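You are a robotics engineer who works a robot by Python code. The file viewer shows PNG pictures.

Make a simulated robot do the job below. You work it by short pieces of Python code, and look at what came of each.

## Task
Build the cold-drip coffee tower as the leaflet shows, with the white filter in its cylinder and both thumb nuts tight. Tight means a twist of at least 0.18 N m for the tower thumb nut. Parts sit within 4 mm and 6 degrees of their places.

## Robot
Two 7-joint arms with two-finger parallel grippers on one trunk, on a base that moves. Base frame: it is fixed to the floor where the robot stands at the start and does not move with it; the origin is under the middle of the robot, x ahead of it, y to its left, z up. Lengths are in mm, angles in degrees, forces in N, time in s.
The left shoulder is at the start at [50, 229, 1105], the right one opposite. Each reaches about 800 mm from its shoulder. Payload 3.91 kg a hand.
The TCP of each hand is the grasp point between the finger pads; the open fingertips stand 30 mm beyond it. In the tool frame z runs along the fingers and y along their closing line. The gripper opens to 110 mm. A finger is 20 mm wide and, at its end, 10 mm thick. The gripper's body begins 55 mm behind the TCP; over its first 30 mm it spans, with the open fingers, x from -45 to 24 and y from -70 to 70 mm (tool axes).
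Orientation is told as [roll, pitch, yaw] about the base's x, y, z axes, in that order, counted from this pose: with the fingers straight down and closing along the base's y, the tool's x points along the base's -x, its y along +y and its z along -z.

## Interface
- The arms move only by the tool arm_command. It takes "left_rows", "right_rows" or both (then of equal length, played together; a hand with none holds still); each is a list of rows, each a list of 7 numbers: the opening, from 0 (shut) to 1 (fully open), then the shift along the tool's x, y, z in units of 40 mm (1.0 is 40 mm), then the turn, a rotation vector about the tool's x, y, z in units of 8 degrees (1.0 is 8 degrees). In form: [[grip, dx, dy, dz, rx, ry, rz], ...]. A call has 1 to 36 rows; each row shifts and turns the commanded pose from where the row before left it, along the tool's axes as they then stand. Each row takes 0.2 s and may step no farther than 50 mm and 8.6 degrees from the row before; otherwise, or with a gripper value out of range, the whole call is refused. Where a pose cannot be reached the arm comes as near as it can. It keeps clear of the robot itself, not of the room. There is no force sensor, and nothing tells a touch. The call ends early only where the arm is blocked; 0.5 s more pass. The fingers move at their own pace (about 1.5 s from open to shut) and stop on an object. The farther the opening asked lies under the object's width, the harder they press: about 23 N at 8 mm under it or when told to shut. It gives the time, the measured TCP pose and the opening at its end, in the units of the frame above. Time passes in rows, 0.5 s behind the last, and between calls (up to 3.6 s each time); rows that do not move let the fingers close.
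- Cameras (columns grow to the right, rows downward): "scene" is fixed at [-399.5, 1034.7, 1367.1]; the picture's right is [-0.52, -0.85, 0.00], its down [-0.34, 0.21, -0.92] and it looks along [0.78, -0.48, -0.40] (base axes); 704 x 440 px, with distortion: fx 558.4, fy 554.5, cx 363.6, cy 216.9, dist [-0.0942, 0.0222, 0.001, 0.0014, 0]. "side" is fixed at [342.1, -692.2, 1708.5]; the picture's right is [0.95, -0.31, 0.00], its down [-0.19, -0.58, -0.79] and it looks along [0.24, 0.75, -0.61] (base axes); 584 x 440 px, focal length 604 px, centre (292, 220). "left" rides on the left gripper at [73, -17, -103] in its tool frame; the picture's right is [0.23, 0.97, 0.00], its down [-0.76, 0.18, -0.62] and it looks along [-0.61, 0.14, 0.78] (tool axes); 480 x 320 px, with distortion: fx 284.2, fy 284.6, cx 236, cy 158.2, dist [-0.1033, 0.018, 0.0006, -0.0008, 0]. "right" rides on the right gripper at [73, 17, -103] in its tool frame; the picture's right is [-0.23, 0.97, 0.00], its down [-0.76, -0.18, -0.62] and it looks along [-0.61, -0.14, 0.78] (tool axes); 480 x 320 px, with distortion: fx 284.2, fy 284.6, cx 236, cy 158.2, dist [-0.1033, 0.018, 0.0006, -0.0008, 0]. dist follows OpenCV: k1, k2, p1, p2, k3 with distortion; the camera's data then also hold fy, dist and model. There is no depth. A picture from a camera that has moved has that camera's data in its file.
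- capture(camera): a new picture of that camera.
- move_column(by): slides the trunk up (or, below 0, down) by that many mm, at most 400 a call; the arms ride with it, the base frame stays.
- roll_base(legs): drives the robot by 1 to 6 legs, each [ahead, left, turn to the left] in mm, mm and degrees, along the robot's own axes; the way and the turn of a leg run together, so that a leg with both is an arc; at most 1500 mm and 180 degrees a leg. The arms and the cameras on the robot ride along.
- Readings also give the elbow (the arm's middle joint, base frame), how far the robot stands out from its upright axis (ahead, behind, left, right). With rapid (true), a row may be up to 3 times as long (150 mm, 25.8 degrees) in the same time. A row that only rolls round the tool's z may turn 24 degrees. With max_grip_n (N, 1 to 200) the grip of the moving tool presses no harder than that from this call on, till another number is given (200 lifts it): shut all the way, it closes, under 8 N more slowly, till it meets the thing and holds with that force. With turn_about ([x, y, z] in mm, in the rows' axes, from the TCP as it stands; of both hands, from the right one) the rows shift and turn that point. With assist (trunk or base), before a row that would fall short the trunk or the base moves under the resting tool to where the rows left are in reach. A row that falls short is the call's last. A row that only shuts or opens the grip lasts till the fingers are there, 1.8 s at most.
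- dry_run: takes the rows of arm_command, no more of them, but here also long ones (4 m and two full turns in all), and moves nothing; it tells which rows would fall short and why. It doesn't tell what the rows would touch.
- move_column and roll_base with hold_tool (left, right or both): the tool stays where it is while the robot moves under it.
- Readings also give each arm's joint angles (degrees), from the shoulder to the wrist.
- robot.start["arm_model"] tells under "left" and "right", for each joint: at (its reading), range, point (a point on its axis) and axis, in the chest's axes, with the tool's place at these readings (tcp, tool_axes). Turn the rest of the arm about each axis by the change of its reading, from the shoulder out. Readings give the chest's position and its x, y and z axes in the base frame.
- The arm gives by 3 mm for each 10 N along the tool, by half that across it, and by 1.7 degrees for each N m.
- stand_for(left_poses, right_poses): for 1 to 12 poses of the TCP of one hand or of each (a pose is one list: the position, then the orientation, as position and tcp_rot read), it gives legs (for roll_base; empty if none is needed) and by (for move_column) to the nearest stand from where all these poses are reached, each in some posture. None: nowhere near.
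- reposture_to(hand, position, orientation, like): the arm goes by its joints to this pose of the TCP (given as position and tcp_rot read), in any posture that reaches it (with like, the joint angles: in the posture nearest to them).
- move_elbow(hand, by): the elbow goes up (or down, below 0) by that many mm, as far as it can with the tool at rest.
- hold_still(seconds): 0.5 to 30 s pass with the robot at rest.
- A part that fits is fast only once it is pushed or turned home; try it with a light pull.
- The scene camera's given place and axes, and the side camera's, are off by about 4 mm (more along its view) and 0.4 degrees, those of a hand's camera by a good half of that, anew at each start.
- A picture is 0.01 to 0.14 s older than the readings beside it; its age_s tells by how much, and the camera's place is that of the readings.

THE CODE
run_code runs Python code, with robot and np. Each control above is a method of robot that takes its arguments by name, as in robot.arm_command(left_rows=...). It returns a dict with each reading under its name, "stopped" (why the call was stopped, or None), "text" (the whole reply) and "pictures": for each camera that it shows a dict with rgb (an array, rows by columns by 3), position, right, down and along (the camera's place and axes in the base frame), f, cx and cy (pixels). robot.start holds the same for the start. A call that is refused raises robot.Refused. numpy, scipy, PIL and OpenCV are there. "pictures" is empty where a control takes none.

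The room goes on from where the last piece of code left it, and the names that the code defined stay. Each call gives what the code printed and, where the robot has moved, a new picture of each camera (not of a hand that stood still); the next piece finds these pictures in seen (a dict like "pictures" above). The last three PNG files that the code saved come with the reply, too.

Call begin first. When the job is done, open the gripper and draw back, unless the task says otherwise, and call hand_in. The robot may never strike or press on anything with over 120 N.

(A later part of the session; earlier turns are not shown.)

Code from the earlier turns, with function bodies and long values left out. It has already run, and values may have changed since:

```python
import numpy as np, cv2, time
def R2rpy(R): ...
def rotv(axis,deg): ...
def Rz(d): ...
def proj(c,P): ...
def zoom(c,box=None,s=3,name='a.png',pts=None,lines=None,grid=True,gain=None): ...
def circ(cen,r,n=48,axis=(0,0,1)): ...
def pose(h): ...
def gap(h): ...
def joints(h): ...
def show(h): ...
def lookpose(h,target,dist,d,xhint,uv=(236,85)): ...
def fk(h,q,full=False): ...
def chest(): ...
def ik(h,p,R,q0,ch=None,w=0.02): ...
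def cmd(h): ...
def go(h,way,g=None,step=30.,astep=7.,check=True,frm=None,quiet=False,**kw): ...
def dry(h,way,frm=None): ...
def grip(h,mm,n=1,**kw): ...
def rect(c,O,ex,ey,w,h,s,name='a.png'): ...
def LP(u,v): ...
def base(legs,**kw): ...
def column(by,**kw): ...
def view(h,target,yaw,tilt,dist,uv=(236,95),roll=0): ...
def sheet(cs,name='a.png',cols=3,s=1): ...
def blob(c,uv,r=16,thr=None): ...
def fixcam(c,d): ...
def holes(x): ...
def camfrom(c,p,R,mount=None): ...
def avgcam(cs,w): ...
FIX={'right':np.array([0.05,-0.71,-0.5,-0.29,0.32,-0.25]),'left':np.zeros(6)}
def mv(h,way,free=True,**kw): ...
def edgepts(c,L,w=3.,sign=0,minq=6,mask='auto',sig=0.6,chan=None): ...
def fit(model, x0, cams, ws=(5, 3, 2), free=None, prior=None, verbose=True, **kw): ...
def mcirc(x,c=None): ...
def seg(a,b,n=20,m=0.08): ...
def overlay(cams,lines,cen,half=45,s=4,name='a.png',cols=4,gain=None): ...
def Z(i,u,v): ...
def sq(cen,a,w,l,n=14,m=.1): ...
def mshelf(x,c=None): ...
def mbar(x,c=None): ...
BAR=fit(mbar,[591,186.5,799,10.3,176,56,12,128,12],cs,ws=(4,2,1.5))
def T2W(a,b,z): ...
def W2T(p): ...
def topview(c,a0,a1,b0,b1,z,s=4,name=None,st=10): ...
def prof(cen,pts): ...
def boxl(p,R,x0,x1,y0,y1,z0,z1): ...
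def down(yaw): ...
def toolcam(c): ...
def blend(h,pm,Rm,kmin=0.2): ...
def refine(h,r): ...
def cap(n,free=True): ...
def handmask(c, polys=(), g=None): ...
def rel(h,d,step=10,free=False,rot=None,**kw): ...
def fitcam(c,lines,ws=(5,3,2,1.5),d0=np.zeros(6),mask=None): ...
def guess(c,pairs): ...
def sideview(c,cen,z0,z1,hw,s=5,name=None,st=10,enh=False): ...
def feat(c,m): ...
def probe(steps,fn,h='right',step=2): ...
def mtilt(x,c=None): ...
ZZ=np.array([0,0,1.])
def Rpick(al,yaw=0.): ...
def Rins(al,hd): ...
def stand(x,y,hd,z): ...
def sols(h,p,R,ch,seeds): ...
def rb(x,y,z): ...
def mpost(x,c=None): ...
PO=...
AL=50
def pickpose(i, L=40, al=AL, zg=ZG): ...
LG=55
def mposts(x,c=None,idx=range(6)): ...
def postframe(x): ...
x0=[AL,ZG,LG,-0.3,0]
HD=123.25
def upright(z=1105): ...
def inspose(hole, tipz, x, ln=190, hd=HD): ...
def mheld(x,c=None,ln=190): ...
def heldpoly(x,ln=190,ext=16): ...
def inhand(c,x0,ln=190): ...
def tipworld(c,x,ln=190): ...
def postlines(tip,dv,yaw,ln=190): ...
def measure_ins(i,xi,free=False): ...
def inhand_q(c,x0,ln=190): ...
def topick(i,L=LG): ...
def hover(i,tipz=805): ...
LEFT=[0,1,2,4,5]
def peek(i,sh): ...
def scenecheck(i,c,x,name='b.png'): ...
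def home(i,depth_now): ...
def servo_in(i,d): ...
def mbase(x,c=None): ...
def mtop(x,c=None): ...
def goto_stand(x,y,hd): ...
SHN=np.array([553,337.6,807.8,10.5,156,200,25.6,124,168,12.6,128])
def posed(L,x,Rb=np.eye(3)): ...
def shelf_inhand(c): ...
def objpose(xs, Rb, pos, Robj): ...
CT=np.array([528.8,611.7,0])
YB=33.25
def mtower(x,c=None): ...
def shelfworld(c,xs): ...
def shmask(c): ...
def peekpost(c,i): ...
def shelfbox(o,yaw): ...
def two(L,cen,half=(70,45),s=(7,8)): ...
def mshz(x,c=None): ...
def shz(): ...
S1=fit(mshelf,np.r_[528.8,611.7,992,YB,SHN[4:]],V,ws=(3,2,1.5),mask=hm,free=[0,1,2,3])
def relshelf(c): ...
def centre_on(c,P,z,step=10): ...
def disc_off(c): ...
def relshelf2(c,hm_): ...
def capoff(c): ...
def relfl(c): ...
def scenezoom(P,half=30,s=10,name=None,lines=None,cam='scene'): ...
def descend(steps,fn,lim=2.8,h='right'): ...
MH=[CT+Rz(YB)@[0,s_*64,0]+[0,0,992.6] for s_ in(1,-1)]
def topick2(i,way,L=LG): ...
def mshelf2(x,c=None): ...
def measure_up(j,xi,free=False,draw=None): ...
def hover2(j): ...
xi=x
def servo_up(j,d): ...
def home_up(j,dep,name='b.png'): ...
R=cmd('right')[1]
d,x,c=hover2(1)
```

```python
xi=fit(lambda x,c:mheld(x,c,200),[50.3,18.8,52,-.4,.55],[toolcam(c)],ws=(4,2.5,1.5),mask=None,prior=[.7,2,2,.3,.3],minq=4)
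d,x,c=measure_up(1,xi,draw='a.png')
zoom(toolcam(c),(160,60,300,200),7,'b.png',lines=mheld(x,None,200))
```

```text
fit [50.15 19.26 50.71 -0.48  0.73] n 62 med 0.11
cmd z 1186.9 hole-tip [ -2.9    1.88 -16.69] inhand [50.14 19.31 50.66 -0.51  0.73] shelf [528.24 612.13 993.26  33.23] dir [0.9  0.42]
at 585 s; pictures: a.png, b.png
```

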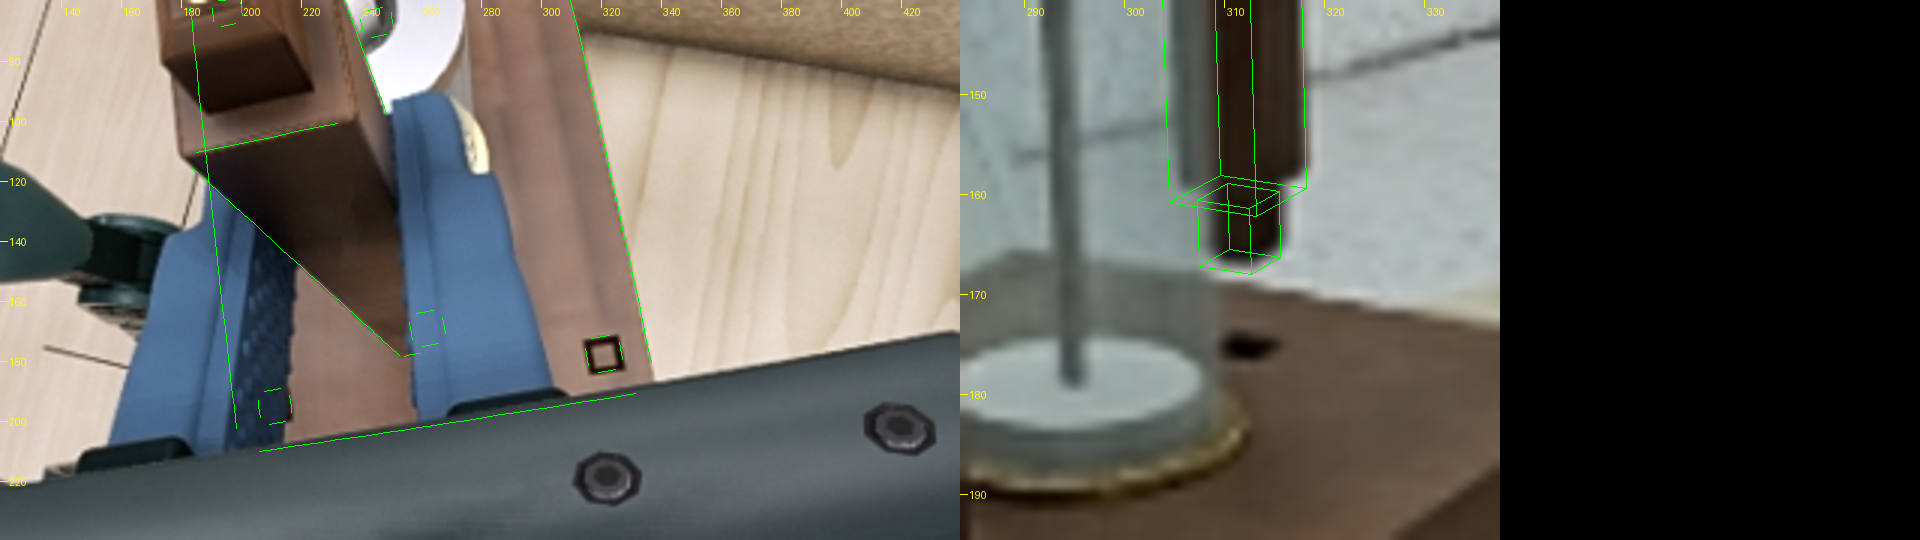

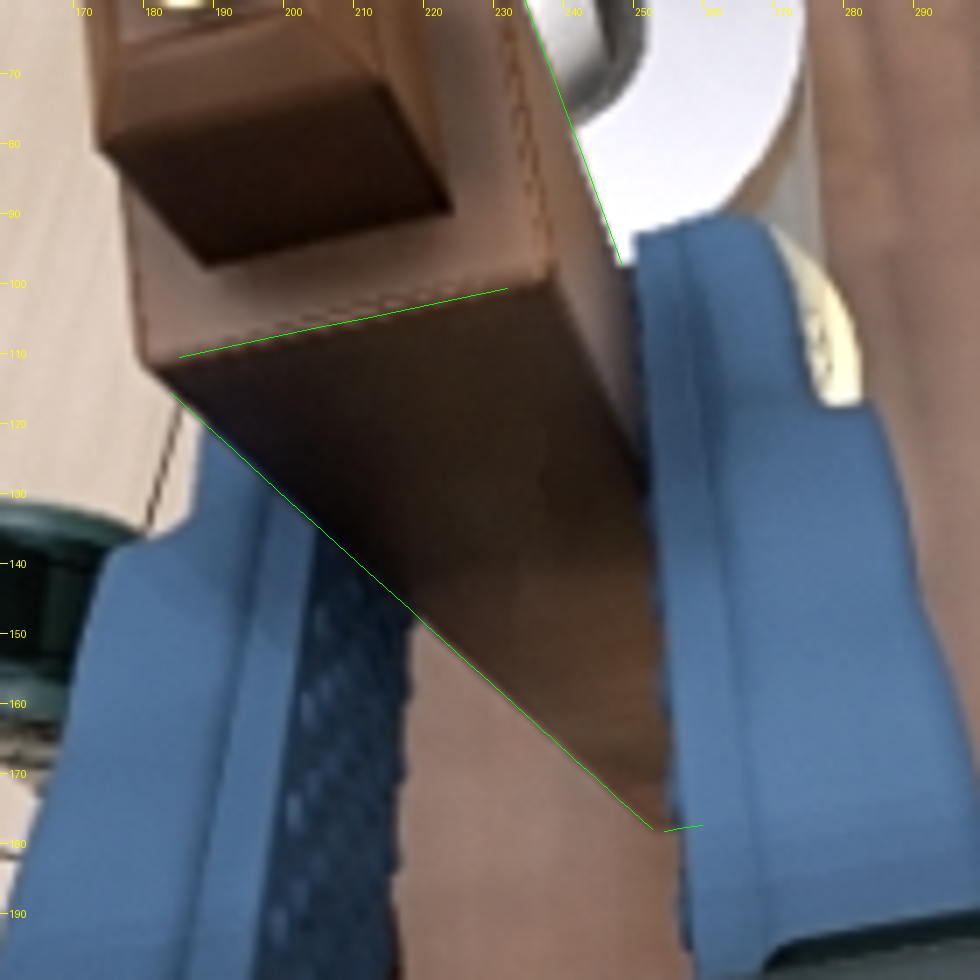

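```python
xi=x
d=servo_up(1,d)
```

```text
cmd z 1176.2 hole-tip [ 0.59 -0.34 -5.61] inhand [50.17 19.33 50.58 -0.52  0.74] shelf [528.32 611.8  993.18  33.24] dir [0.91 0.36]
cmd z 1173.6 hole-tip [ 0.53 -0.74 -2.75] inhand [50.16 19.31 50.6  -0.52  0.73] shelf [527.93 611.59 992.84  33.21] dir [0.88 0.39]
right at [ 568.8  545.8 1163.7] err [-1.73  0.28  0.07] roterr [ 0.09 -0.14  0.21] gap 19.3
cmd z 1163.6 hole-tip [-0.61  0.05  7.36] inhand [50.17 19.31 50.58 -0.52  0.73] shelf [527.13 612.29 993.02  33.24] dir [0.88 0.42]
at 589 s; pictures: scene, right, side, a.png, b.png
```

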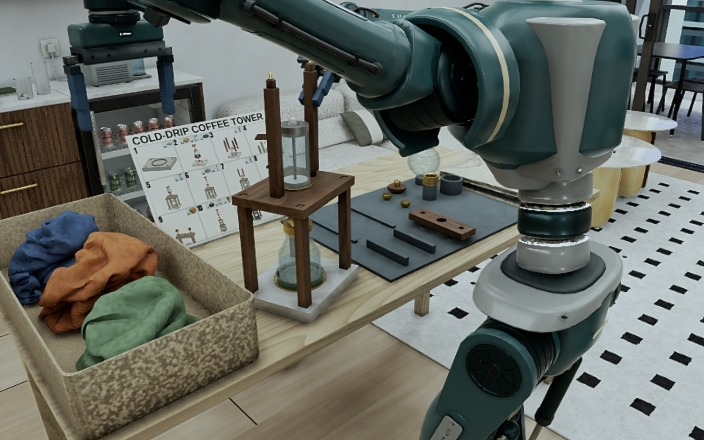

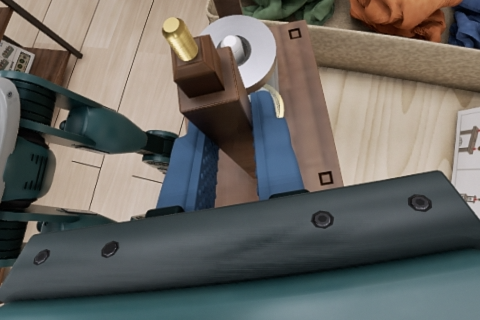

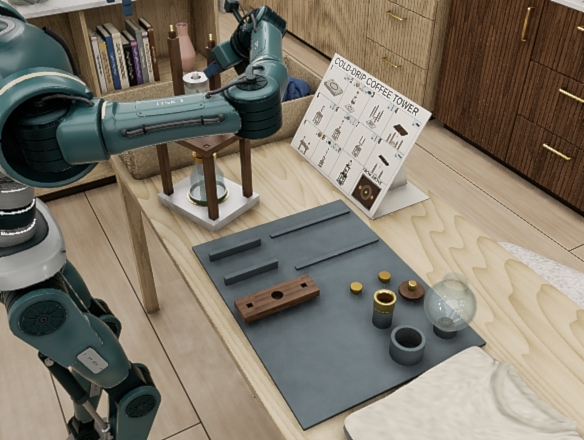

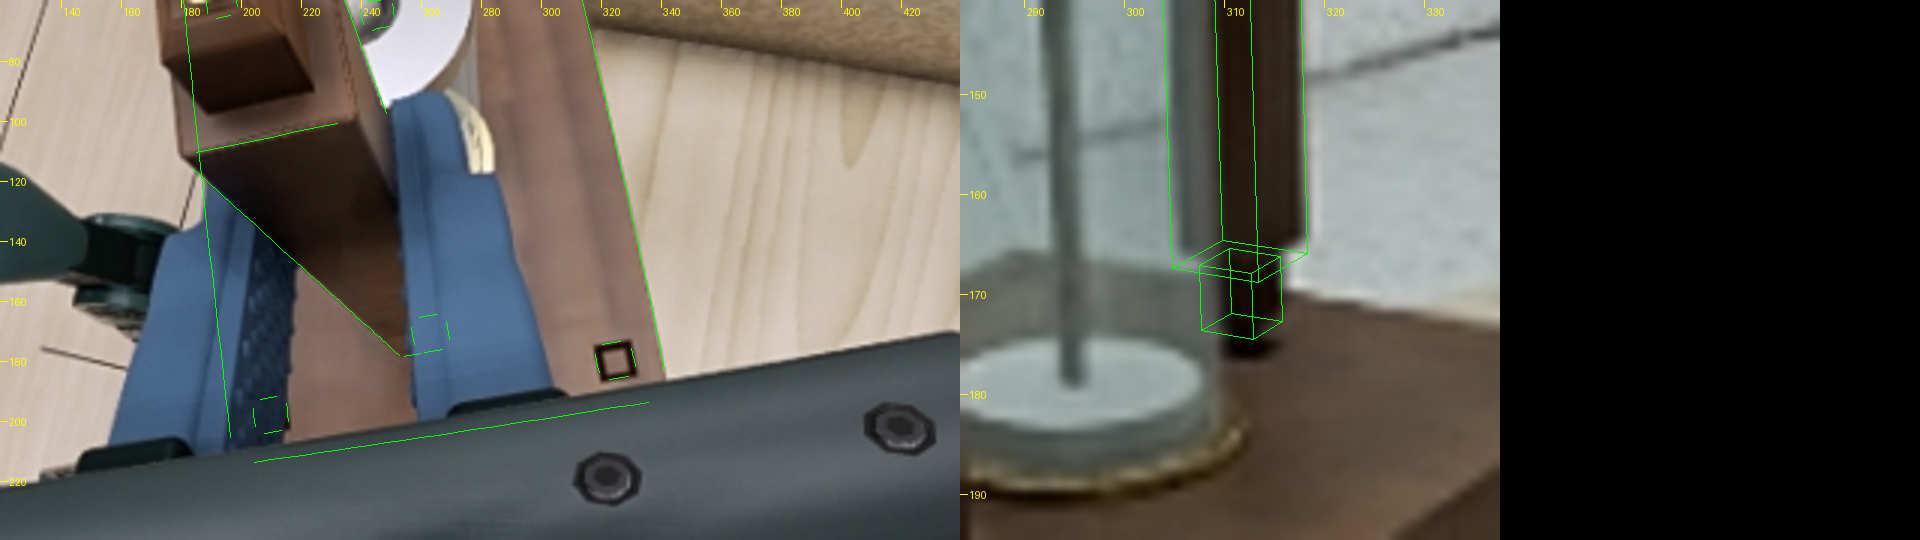

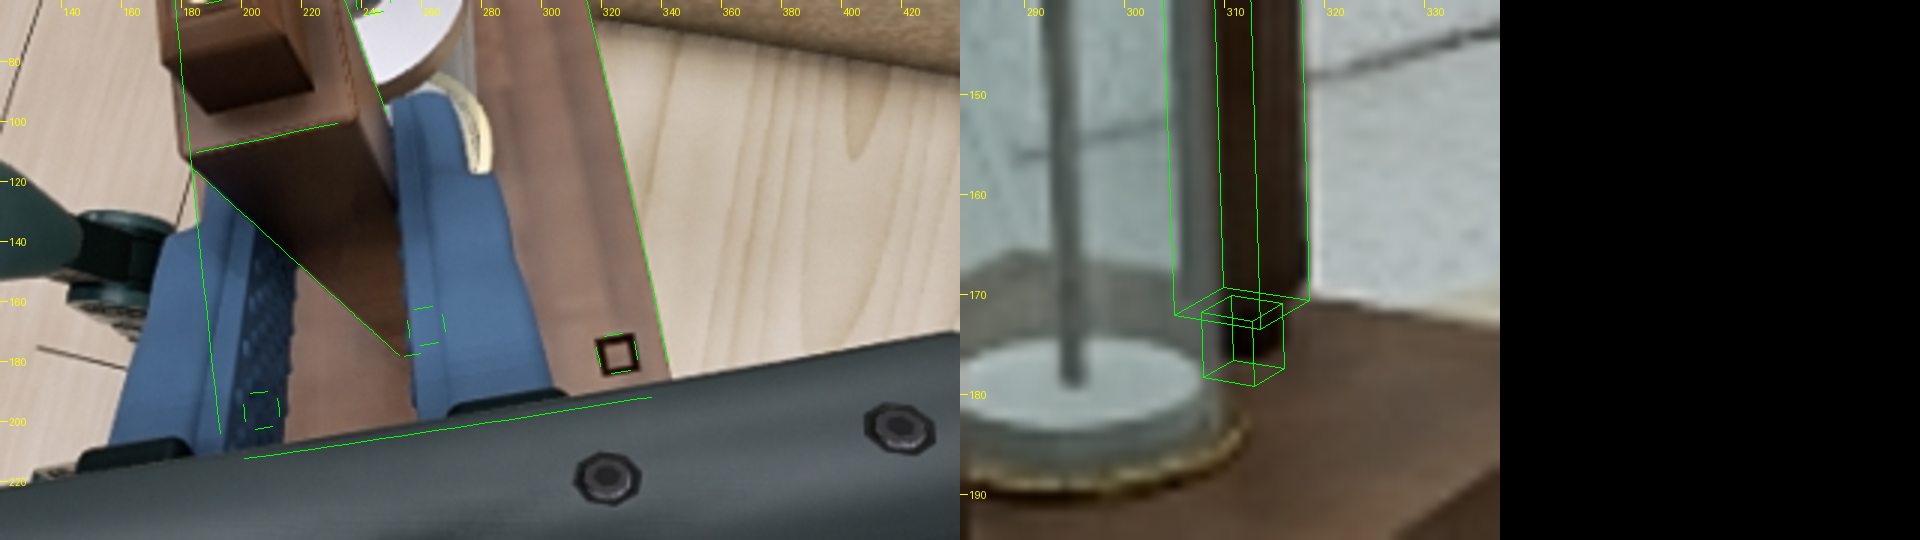

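```python
home_up(1,d[2],'a.png')
for st in [(128,390,16,1283),(190,420,25,1283),(200,440,35,1283),(210,400,35,1283)]:
    ch=stand(*st); print(st)
    for p,R in [([529,612,1230],down(-56.75)),([529,612,1410],down(-56.75)),([494,665,1240],down(0)),([564,558,1240],down(-90)),([590,187,815],down(10.4)),([843,188,802],down(-60)),([897,11,915],down(-60))]:
        print('  ',p,sols('right',p,R,ch,[[110,10,-95,70,-60,90,-60]]))
```

```text
right at [ 568.8  545.6 1153.7] err [-1.73  0.08  0.21] roterr [ 0.09 -0.14  0.21] gap 19.3
right at [ 570.6  545.2 1153.7] err [ 0.07 -0.32  3.71] roterr [ 0.09 -0.14  0.21] gap 19.3
cmd z 1150.0 hole-tip [-0.67  0.17 17.97] inhand [50.19 19.32 50.57 -0.51  0.71] shelf [528.45 612.04 993.57  33.22] dir [0.93 0.38]
right gap 40.4 pos [570.8, 545.1, 1153.7] 
(128, 390, 16, 1283)
   [529, 612, 1230] [(np.float64(0.0), [115, -7, -99, 65, -62, 90, -37], [491, 314, 1411])]
   [529, 612, 1410] [(np.float64(2.0), [132, -21, -102, 25, -48, 113, -56], [409, 367, 1468])]
   [494, 665, 1240] [(np.float64(0.0), [113, -18, -93, 53, -66, 95, -93], [462, 368, 1396])]
   [564, 558, 1240] [(np.float64(0.0), [119, 3, -104, 72, -59, 88, -9], [501, 264, 1430])]
   [590, 187, 815] [(np.float64(0.0), [79, 51, -131, 93, -104, 42, -124], [495, 14, 1232])]
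   [843, 188, 802] [(np.float64(45.6), [63, 18, -97, 7, -79, 54, -115], [516, 186, 1142])]
   [897, 11, 915] [(np.float64(68.8), [72, 33, -98, 8, -75, 60, -131], [528, 108, 1198])]
(190, 420, 25, 1283)
   [529, 612, 1230] [(np.float64(0.0), [121, 10, -100, 93, -60, 85, -19], [588, 318, 1438])]
   [529, 612, 1410] [(np.float64(0.0), [134, 3, -92, 67, -48, 107, -29], [533, 329, 1500])]
   [494, 665, 1240] [(np.float64(0.0), [115, -1, -91, 83, -65, 91, -71], [575, 376, 1415])]
   [564, 558, 1240] [(np.float64(0.0), [127, 19, -107, 99, -56, 82, 8], [587, 260, 1459])]
   [590, 187, 815] [(np.float64(0.0), [77, 73, -136, 110, -124, 39, -109], [546, 12, 1245])]
   [843, 188, 802] [(np.float64(0.0), [63, 44, -109, 38, -71, 52, -104], [606, 140, 1171])]
   [897, 11, 915] [(np.float64(15.9), [68, 47, -111, 7, -55, 68, -138], [609, 124, 1194])]
(200, 440, 35, 1283)
   [529, 612, 1230] [(np.float64(0.0), [124, 24, -102, 108, -60, 84, -9], [634, 331, 1443])]
   [529, 612, 1410] [(np.float64(0.0), [138, 18, -95, 83, -45, 106, -19], [583, 332, 1506])]
   [494, 665, 1240] [(np.float64(0.0), [117, 13, -92, 98, -64, 90, -60], [627, 395, 1420])]
   [564, 558, 1240] [(np.float64(0.0), [131, 35, -109, 114, -57, 83, 16], [631, 266, 1454])]
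   [590, 187, 815] [(np.float64(0.0), [70, 89, -136, 114, -133, 33, -106], [561, 35, 1263])]
   [843, 188, 802] [(np.float64(0.0), [62, 64, -114, 54, -68, 44, -101], [636, 136, 1203])]
   [897, 11, 915] [(np.float64(3.7), [58, 62, -96, 8, -57, 70, -144], [637, 145, 1193])]
(210, 400, 35, 1283)
   [529, 612, 1230] [(np.float64(0.0), [123, 17, -102, 100, -59, 83, -10], [632, 331, 1444])]
   [529, 612, 1410] [(np.float64(0.0), [137, 11, -94, 75, -46, 106, -20], [580, 331, 1506])]
   [494, 665, 1240] [(np.float64(0.0), [116, 6, -93, 89, -64, 91, -62], [618, 391, 1419])]
   [564, 558, 1240] [(np.float64(0.0), [131, 27, -109, 107, -55, 81, 17], [633, 267, 1464])]
   [590, 187, 815] [(np.float64(0.0), [70, 83, -136, 117, -139, 38, -95], [593, 15, 1252])]
   [843, 188, 802] [(np.float64(0.0), [66, 62, -117, 60, -73, 43, -91], [652, 105, 1209])]
   [897, 11, 915] [(np.float64(0.0), [69, 73, -109, 37, -60, 62, -127], [631, 61, 1237])]
at 595 s; pictures: scene, right, side, a.png
```

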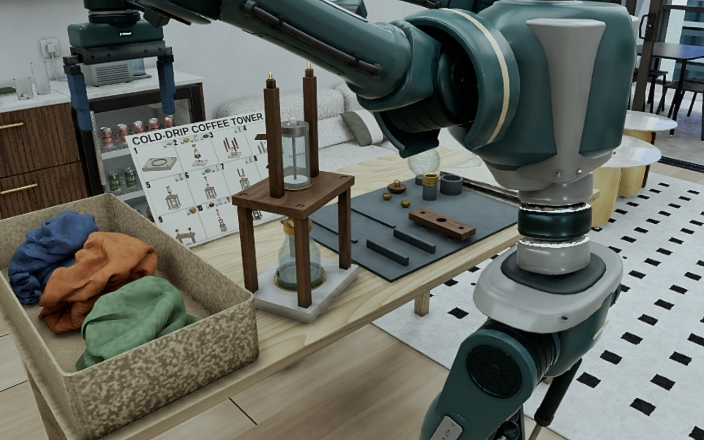

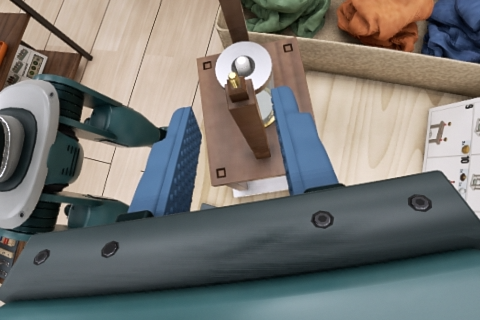

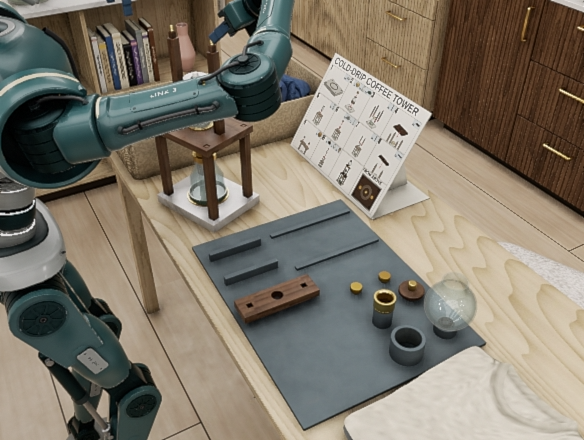

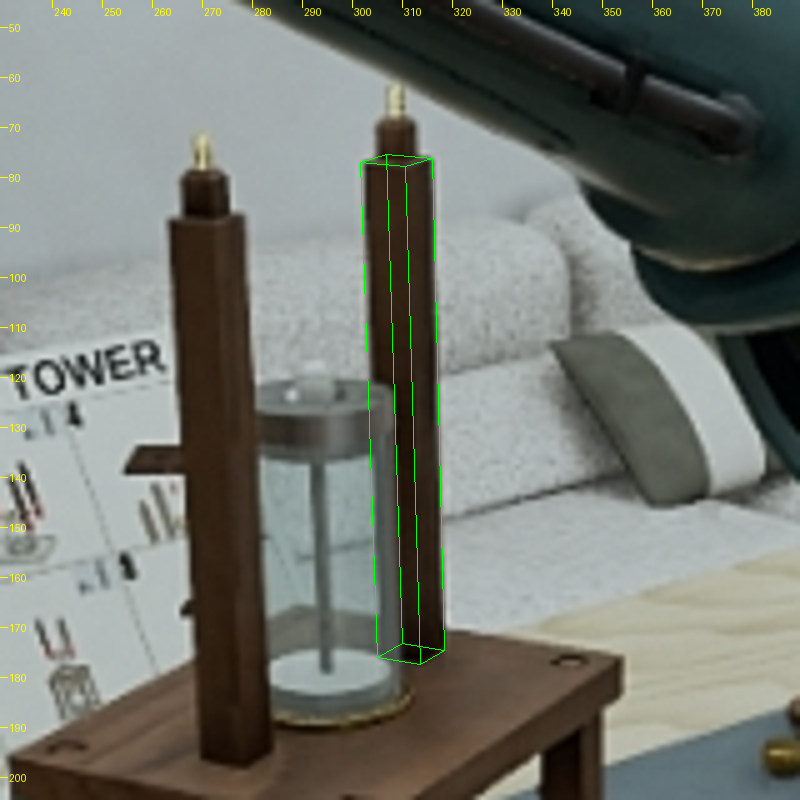

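```python
R=cmd('right')[1]
mv('right',[([640,380,1250],R),([640,130,1150],down(-45))])
goto_stand(205,400,33); column(20); show('right'); show('left')
grip('right',90)
V=[]
for yaw,tilt,dist in [(10.4,10,270),(-60,15,270)]:
    mv('right',[view('right',BAR[:3],yaw,tilt,dist,uv=(236,100))]); V.append(cap('right'))
hm=handmask(V[0]); show('right')
BAR=fit(mbar,BAR,V,ws=(3,2,1.5),mask=hm,prior=[5,5,1,1,2,2,2,2,2])
sheet([zoom(c,(60,0,420,230),2.5,None,lines=mbar(BAR)) for c in V],'a.png',2)
```

```text
right at [ 641.3  131.1 1152.1] err [1.3 1.1 2.1] roterr [ 0.07  0.35 -0.1 ] gap 40.4
base [205.4, 400.2, 23.3] stopped in leg 2: the robot was blocked (the scanner: something stands in the base's way); the commanded pose is now the measured one
chest [205.6, 399.2, 1268.7] None
right pos [746.9, 207.6, 1170.8] rot [-0.1, 0.2, -37.9] gap 40.4 q [105.5, 72.5, -92.0, 101.7, -82.5, 101.8, -89.0] elb [556.3, -14.1, 1299.0] t 603.0
left pos [406.2, 956.4, 1239.9] rot [-0.1, 0.0, 23.3] gap 110.0 q [-17.7, 117.0, 25.8, 95.8, 116.1, -92.9, 16.7] elb [111.3, 907.0, 1404.2] t 603.0
right gap 89.9 pos [746.8, 207.7, 1171.2] 
right at [583.7 181.4 942.4] err [-0.46  1.06 -1.95] roterr [-0.07  0.42  0.3 ] gap 89.9
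right at [574.9 201.1 944.2] err [-0.58  0.53  0.97] roterr [-0.19 -0.23 -0.32] gap 89.9
right pos [574.9, 201.1, 944.2] rot [6.6, 11.2, -60.3] gap 89.9 q [70.4, 95.2, -105.4, 133.9, -108.6, 52.4, -54.9] elb [454.9, -79.1, 1267.1] t 609.0
fit [591.39 186.85 793.1   10.51 180.34  56.58  13.26 129.93  12.93] n 318 med 0.24
at 609 s; pictures: scene, right, left, side, a.png
```

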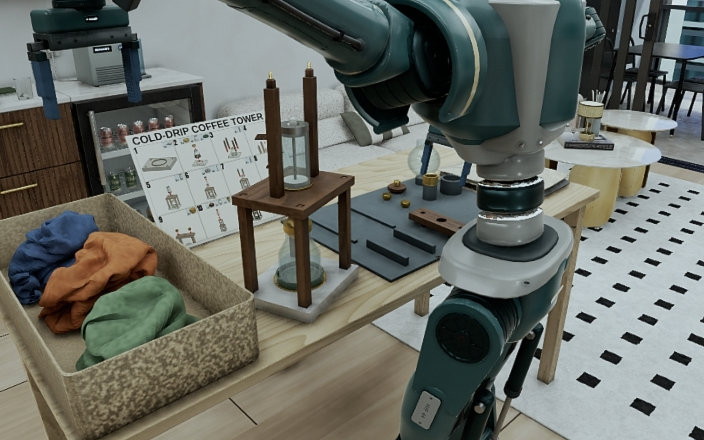

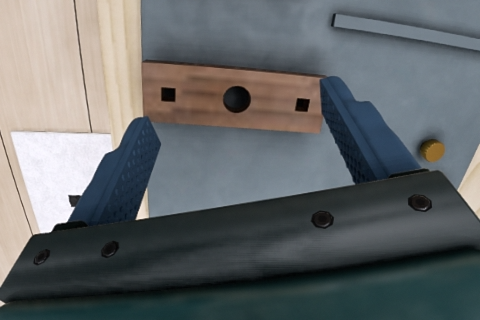

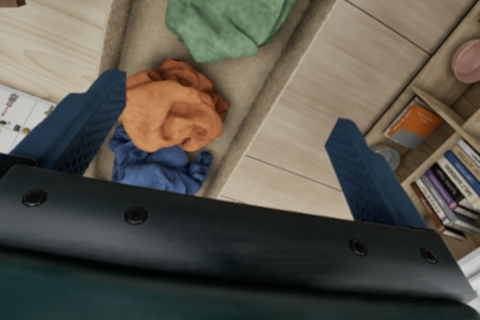

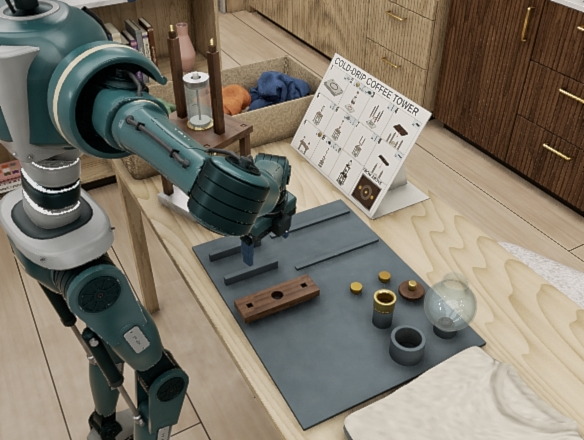

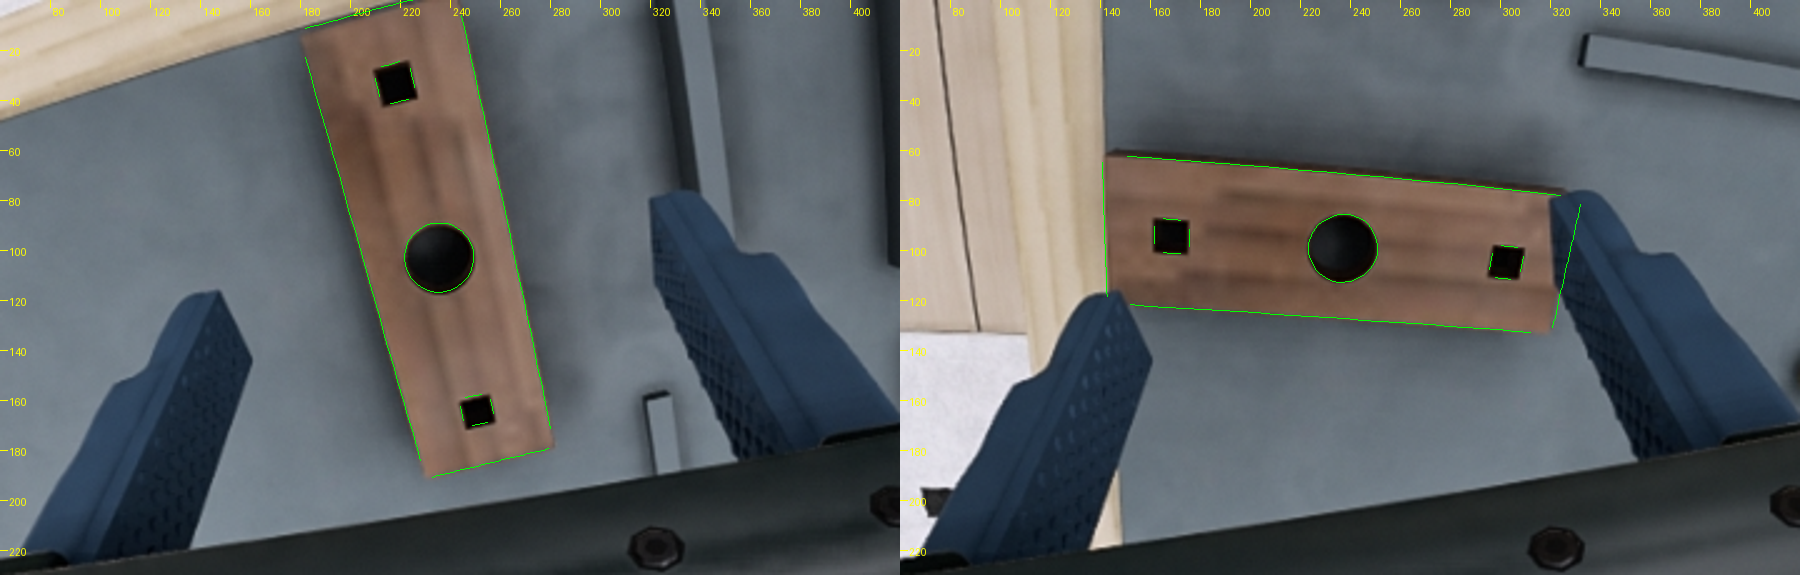

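```python
BAR[7]=128
BAR=fit(mbar,BAR+[0,0,4,0,-3,-.8,-.2,0,-.2],V,ws=(3,2,1.5),mask=hm,free=[0,1,2,3,4,5,6,8])
Rg=down(BAR[3]); grip('right',78)
mv('right',[([BAR[0],BAR[1],930],Rg),([BAR[0],BAR[1],850],Rg,15)]); show('right')
c=cap('right'); hm=handmask(c)
x=fit(mbar,BAR,[c],ws=(3,2,1.5),mask=hm,free=[0,1,2,3],prior=[3,3,1,.5,1,1,1,1,1])
centre_on(c,x[:3],x[2]+13.5)
grip('right',44,max_grip_n=200); grip('right',44,n=2)
rel('right',[0,0,12],4,quiet=True); rel('right',[0,0,60],20,free=True,quiet=True)
BL0=mbar(np.r_[0,0,0,0,BAR[4:]]); BL=[seg([-88,s_*BAR[5]/2,0],[88,s_*BAR[5]/2,0],60,.02) for s_ in(1,-1)]+BL0[4:]
RbB=Rg.T@Rz(BAR[3])
def bar_inhand(c,x0=[0,-.4,13.5,0,0,0],v=True):
    return fit(lambda x,c:posed(BL,x,RbB),x0,[toolcam(c)],ws=(3,2,1.5),mask=handmask(c),prior=[3,3,3,.5,.5,2],verbose=v)
c=cap('right'); xb=bar_inhand(c)
zoom(toolcam(c),(100,0,380,220),4,'a.png',lines=posed(BL,xb,RbB))
```

```text
fit [591.33 186.9  793.56  10.51 180.    56.51  13.26 128.    12.86] n 305 med 0.27
right gap 78.0 pos [574.8, 201.1, 944.1] 
right at [592.  185.6 849.5] err [ 0.67 -1.3  -0.5 ] roterr [0.18 0.13 0.09] gap 78.0
right pos [592.0, 185.6, 849.5] rot [0.2, 0.1, 10.6] gap 78.0 q [62.5, 78.5, -110.3, 119.7, -123.2, 53.6, -114.0] elb [524.4, -39.8, 1225.2] t 613.4
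fit [590.94 186.72 795.55  10.45 180.    56.51  13.26 128.    12.86] n 107 med 0.15
move [ -0.68   1.23 -40.18]
right at [592.1 186.8 810. ] err [ 1.28 -0.66  0.65] roterr [ 0.12 -0.01 -0.02] gap 78.0
right gap 55.2 pos [591.6, 187.0, 809.9] 
right gap 55.2 pos [591.7, 186.9, 809.9] 
fit [-0.9  -0.53 13.08 -0.01 -0.04 -0.01] n 84 med 0.13
at 619 s; pictures: scene, right, side, a.png
```

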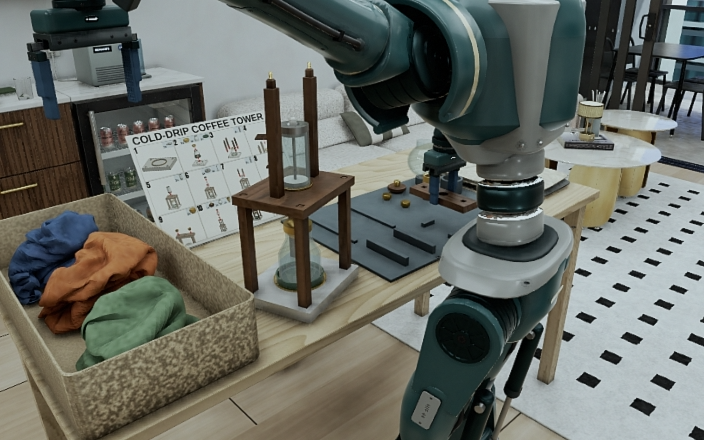

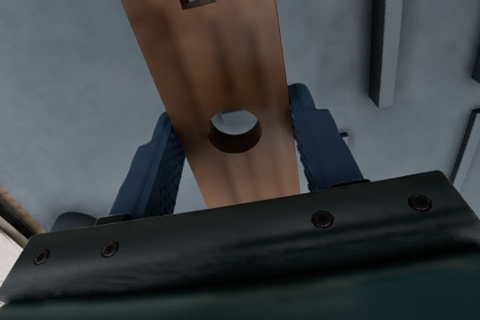

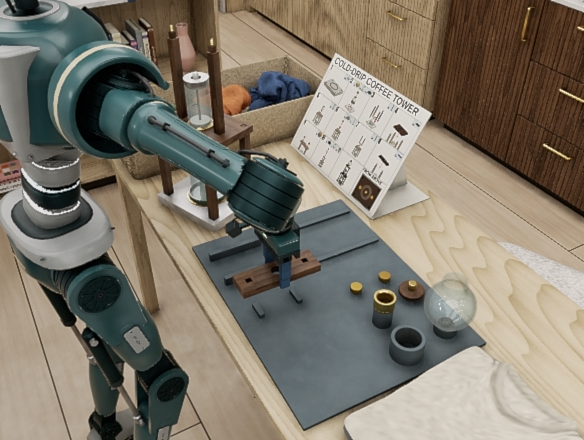

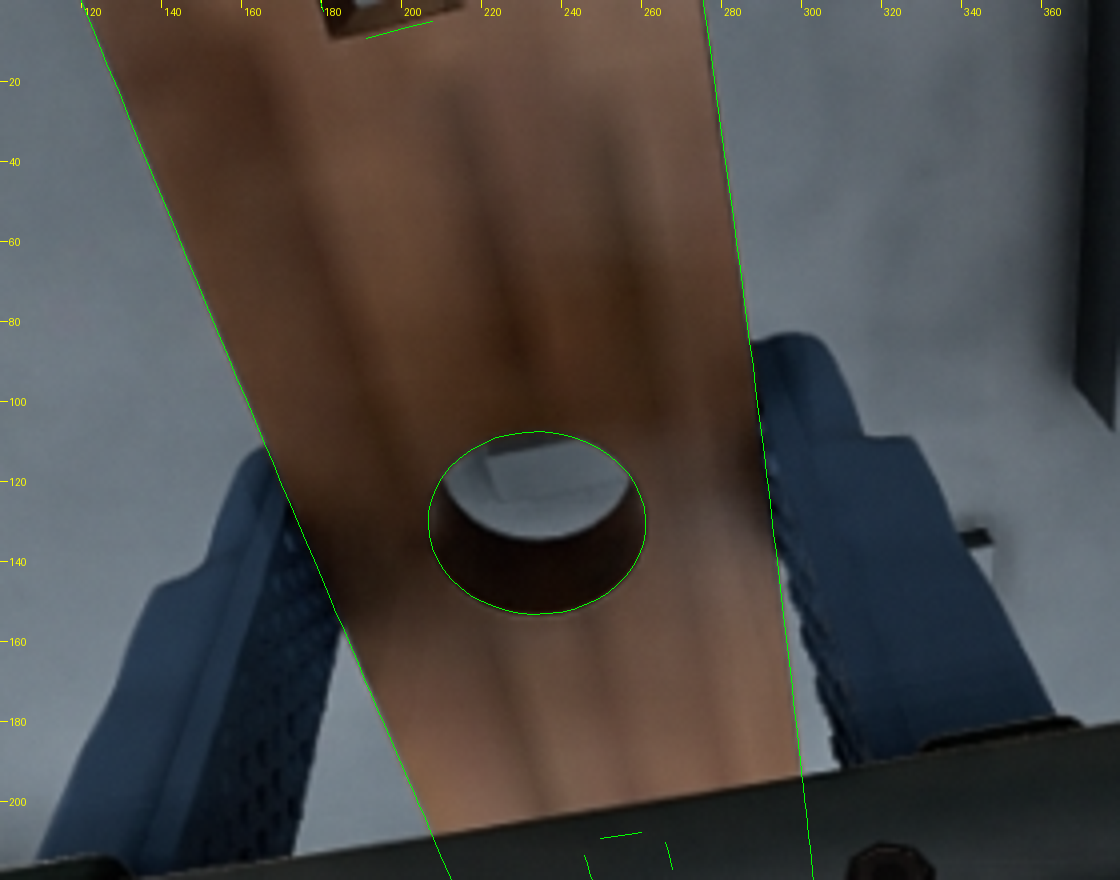

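```python
RB=Rz(YB-90)
def barpose(off,z): return objpose(xb,RbB,CT+Rz(YB)@[off[0],off[1],0]+[0,0,z],RB)
p1,R1=barpose((0,0),1265); print(p1,R2rpy(R1))
mv('right',[([660,170,1000],down(0)),([700,230,1180],down(-30)),([650,400,1290],R1)],step=25,quiet=True)
p2,_=barpose((58,32),1250); mv('right',[(p2+[0,0,25],R1,20),(p2,R1,10)]); show('right')
def mtopU(x,c=None): return sq([x[0],x[1],x[2]],x[3],19.8,19.8,8,.15)
def barmask(c): return handmask(c,[[xb[:3]+RbB@[a,b,z] for a in(-90,70) for b in(-28,28) for z in(0,-16)]])
def studl(x): return [circ([x[0],x[1],x[2]+z],3) for z in(15,28)]+sq([x[0],x[1],x[2]+12],x[3],12,12,3,0)
c=cap('right'); cL=c
tL=fit(mtopU,[*MH[0][:2],1192.8,YB],[c],ws=(3.5,2,1.5),mask=barmask(c),free=[0,1,2],prior=[3,3,.7,1])
p3,_=barpose((-58,-40),1250); mv('right',[(p3,R1,15)])
c=cap('right'); cR_=c
tR=fit(mtopU,[*MH[1][:2],1192.8,YB],[c],ws=(3.5,2,1.5),mask=barmask(c),free=[0,1,2],prior=[3,3,.7,1])
print(tL[:3]-MH[0],tR[:3]-MH[1])
ims=[]
for cc,t in((cL,tL),(cR_,tR)):
    u,v=proj(cc,t[:3]); ims.append(zoom(cc,(u-55,v-40,u+55,v+50),8,None,lines=mtopU(t)+studl(t)))
sheet(ims,'a.png',2)
```

```text
[ 528.75  612.74 1278.08] [ -0.01   0.04 -56.76]
right at [ 559.   671.  1262.1] err [-0.71 -0.3  -0.98] roterr [ 0.03 -0.12  0.06] gap 55.2
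right pos [559.0, 671.0, 1262.1] rot [0.1, 0.0, -56.7] gap 55.2 q [116.1, -8.0, -90.6, 62.5, -65.1, 97.9, -27.9] elb [569.9, 374.1, 1403.6] t 627.9
fit [ 494.33  663.92 1192.78   33.25] n 19 med 0.5
right at [ 501.7  548.  1264.1] err [-0.48  0.52  1.02] roterr [ 0.17 -0.15  0.06] gap 55.2
fit [ 562.25  556.56 1192.8    33.25] n 16 med 0.16
[  0.62  -1.3  200.18] [ -1.64  -1.62 200.2 ]
at 630 s; pictures: scene, right, side, a.png
```

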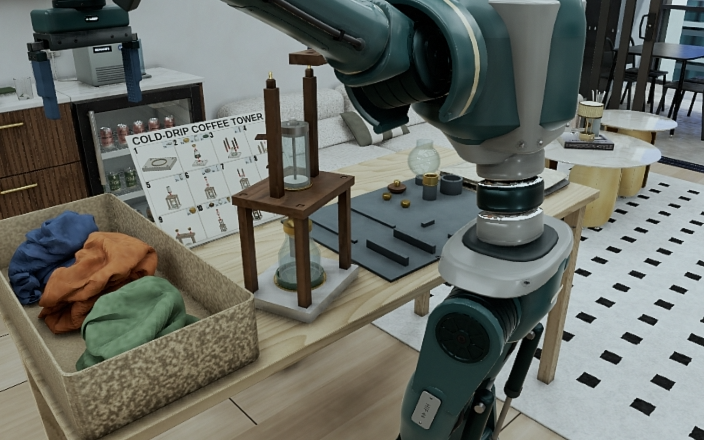

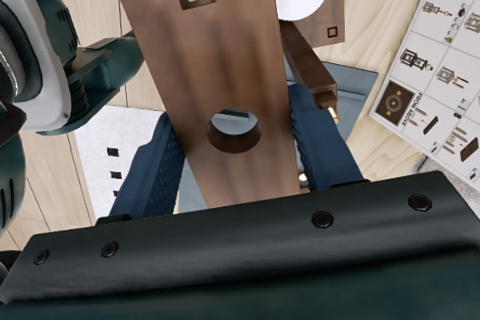

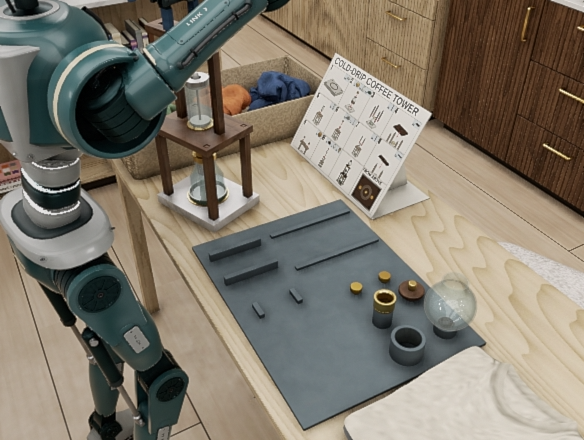

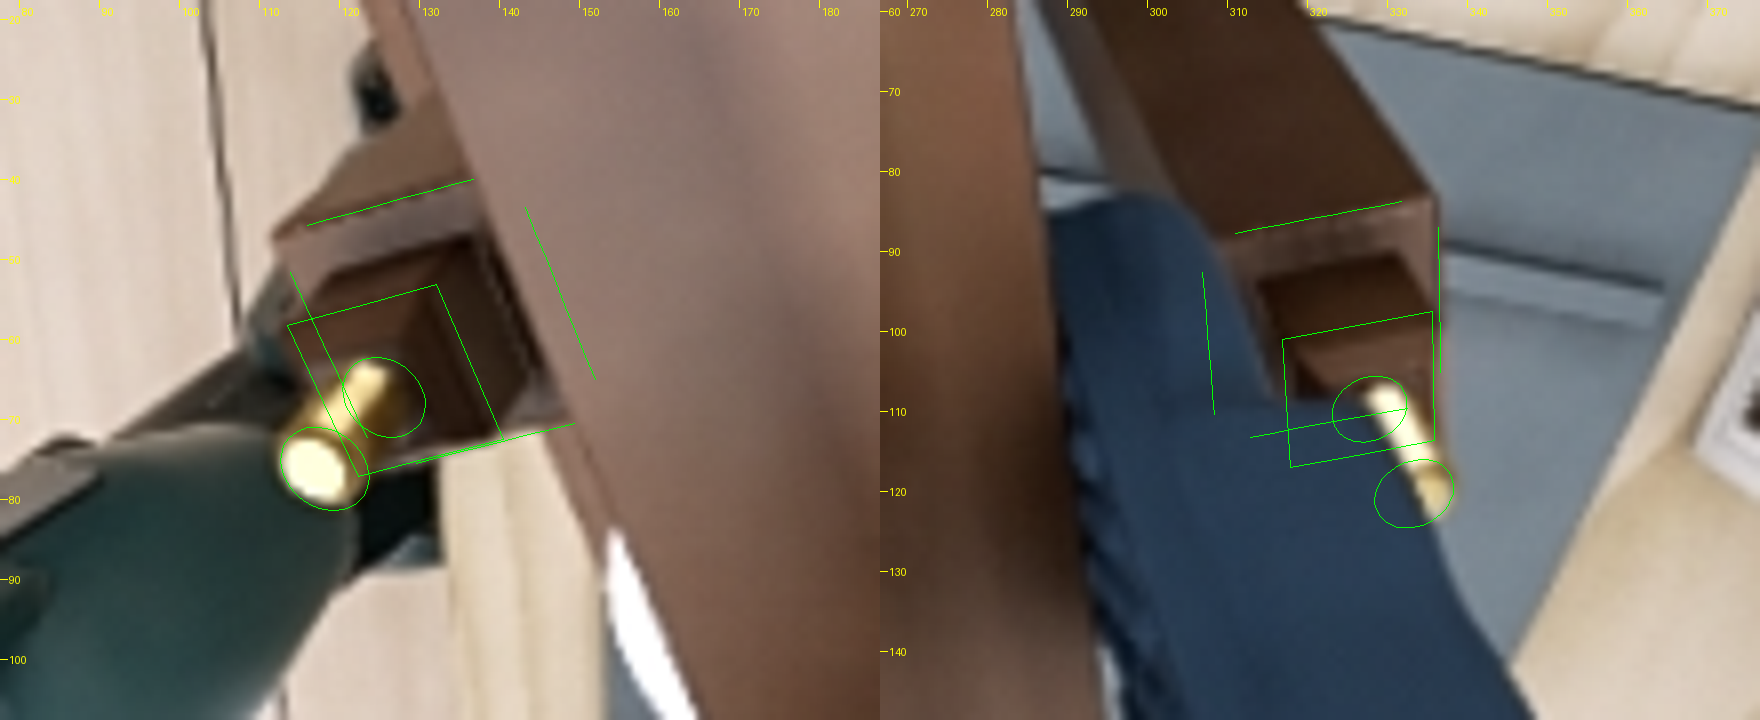

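```python
RB=Rz(YB-90-0.4)
pc,Rc=barpose((-1.0,-0.8),1250); mv('right',[(pc,Rc,12),(pc-[0,0,9],Rc,4)])
c=cap('right'); p,R=c['est']; o=p+R@xb[:3]; print(o)
def barbox(o,yaw):
    C=[np.array(o)+Rz(yaw)@[a,b,0] for a,b in[(28,-89),(-28,-89),(-28,89),(28,89),(28,-89)]]
    return [C,[q-[0,0,16] for q in C]]+[[q,q-[0,0,16]] for q in C[:4]]+sum([sq(np.array(o)+Rz(yaw)@[0,s_*64,0],yaw,12.6,12.6,2,0) for s_ in(1,-1)],[])
s1=fixcam(cap('scene'),FIX['scene']); u,v=proj(s1,CT+[0,0,1215])
zoom(s1,(u-50,v-30,u+50,v+30),14,'a.png',lines=barbox(o,YB-.4)+sum([studl([*h[:2],1192.8,YB]) for h in MH],[]))
```

```text
right at [ 528.2  612.2 1254.5] err [-0.16  0.68  0.42] roterr [-0.03 -0.04 -0.04] gap 55.2
[ 528.49  610.75 1241.26]
at 632 s; pictures: scene, right, side, a.png
```

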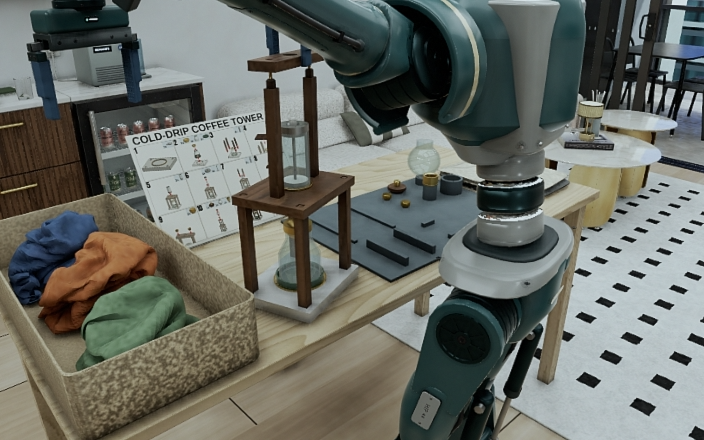

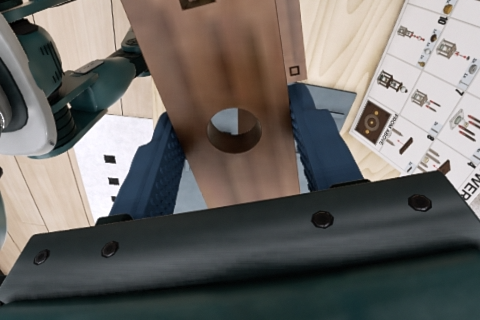

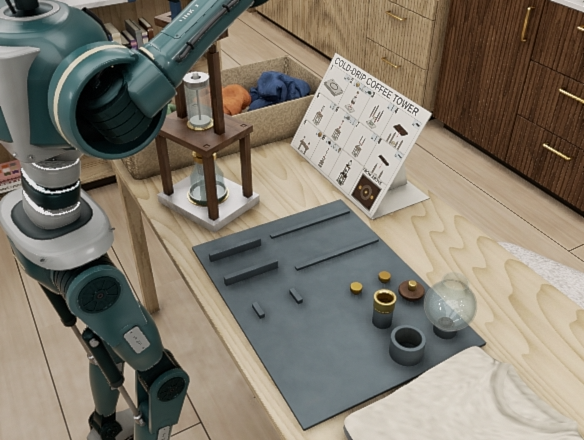

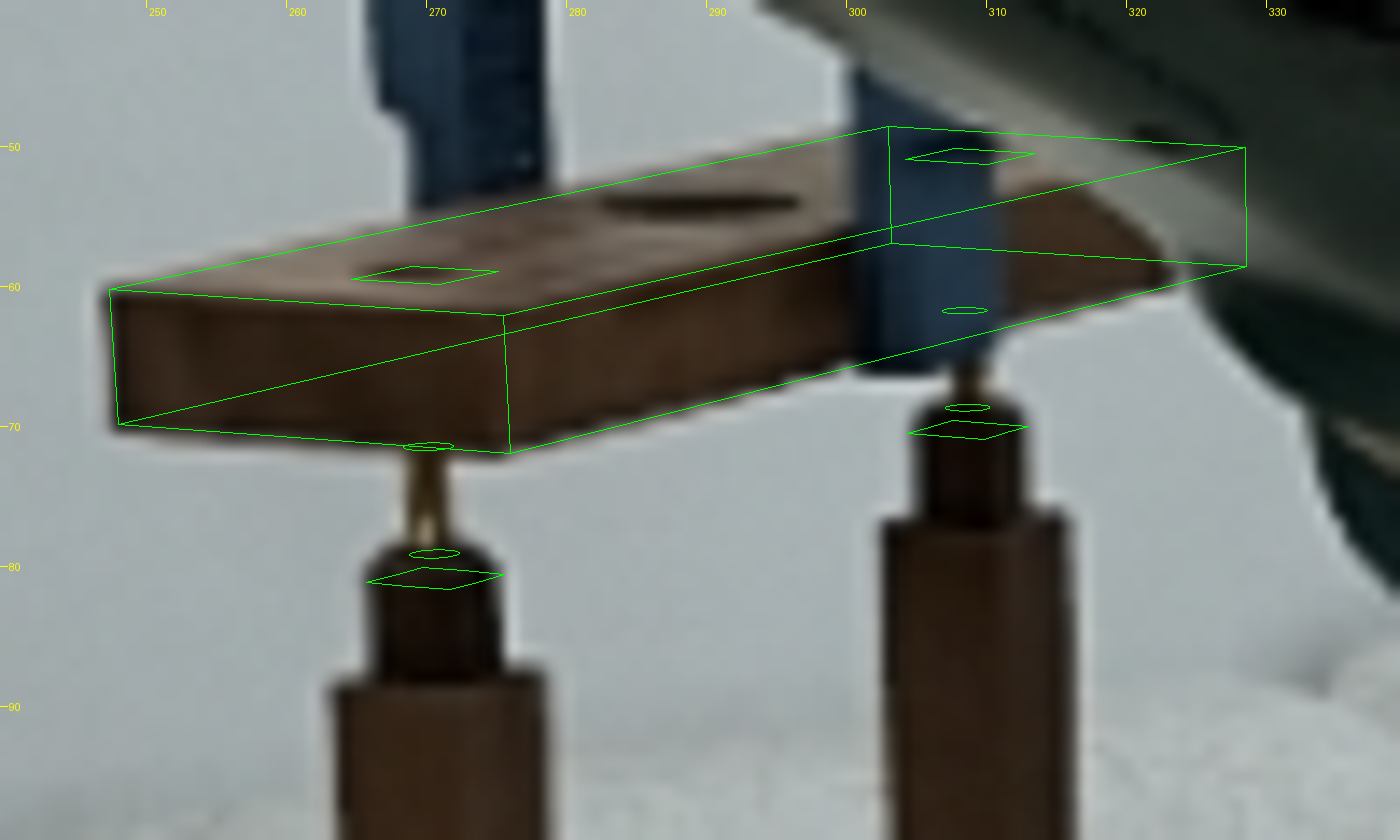

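```python
import inspect
show('right'); print(cmd('right')); print(gap('right'))
c=cap('right',free=False)
from PIL import Image
Image.fromarray(c['rgb']).resize((960,640)).save('r.png')
scenezoom(np.array([528.8,611.7,1220]),110,6,'s.png')
```

```text
right pos [528.2, 612.2, 1254.5] rot [0.0, 0.0, -57.2] gap 55.2 q [118.2, 3.0, -90.3, 84.5, -62.0, 93.8, -17.1] elb [593.3, 318.4, 1415.1] t 632.3
(array([ 528.42,  611.67, 1254.24]), array([[-0.54,  0.84, -0.  ],
       [ 0.84,  0.54,  0.  ],
       [ 0.  ,  0.  , -1.  ]]))
55.2
at 632 s; pictures: r.png, s.png
```

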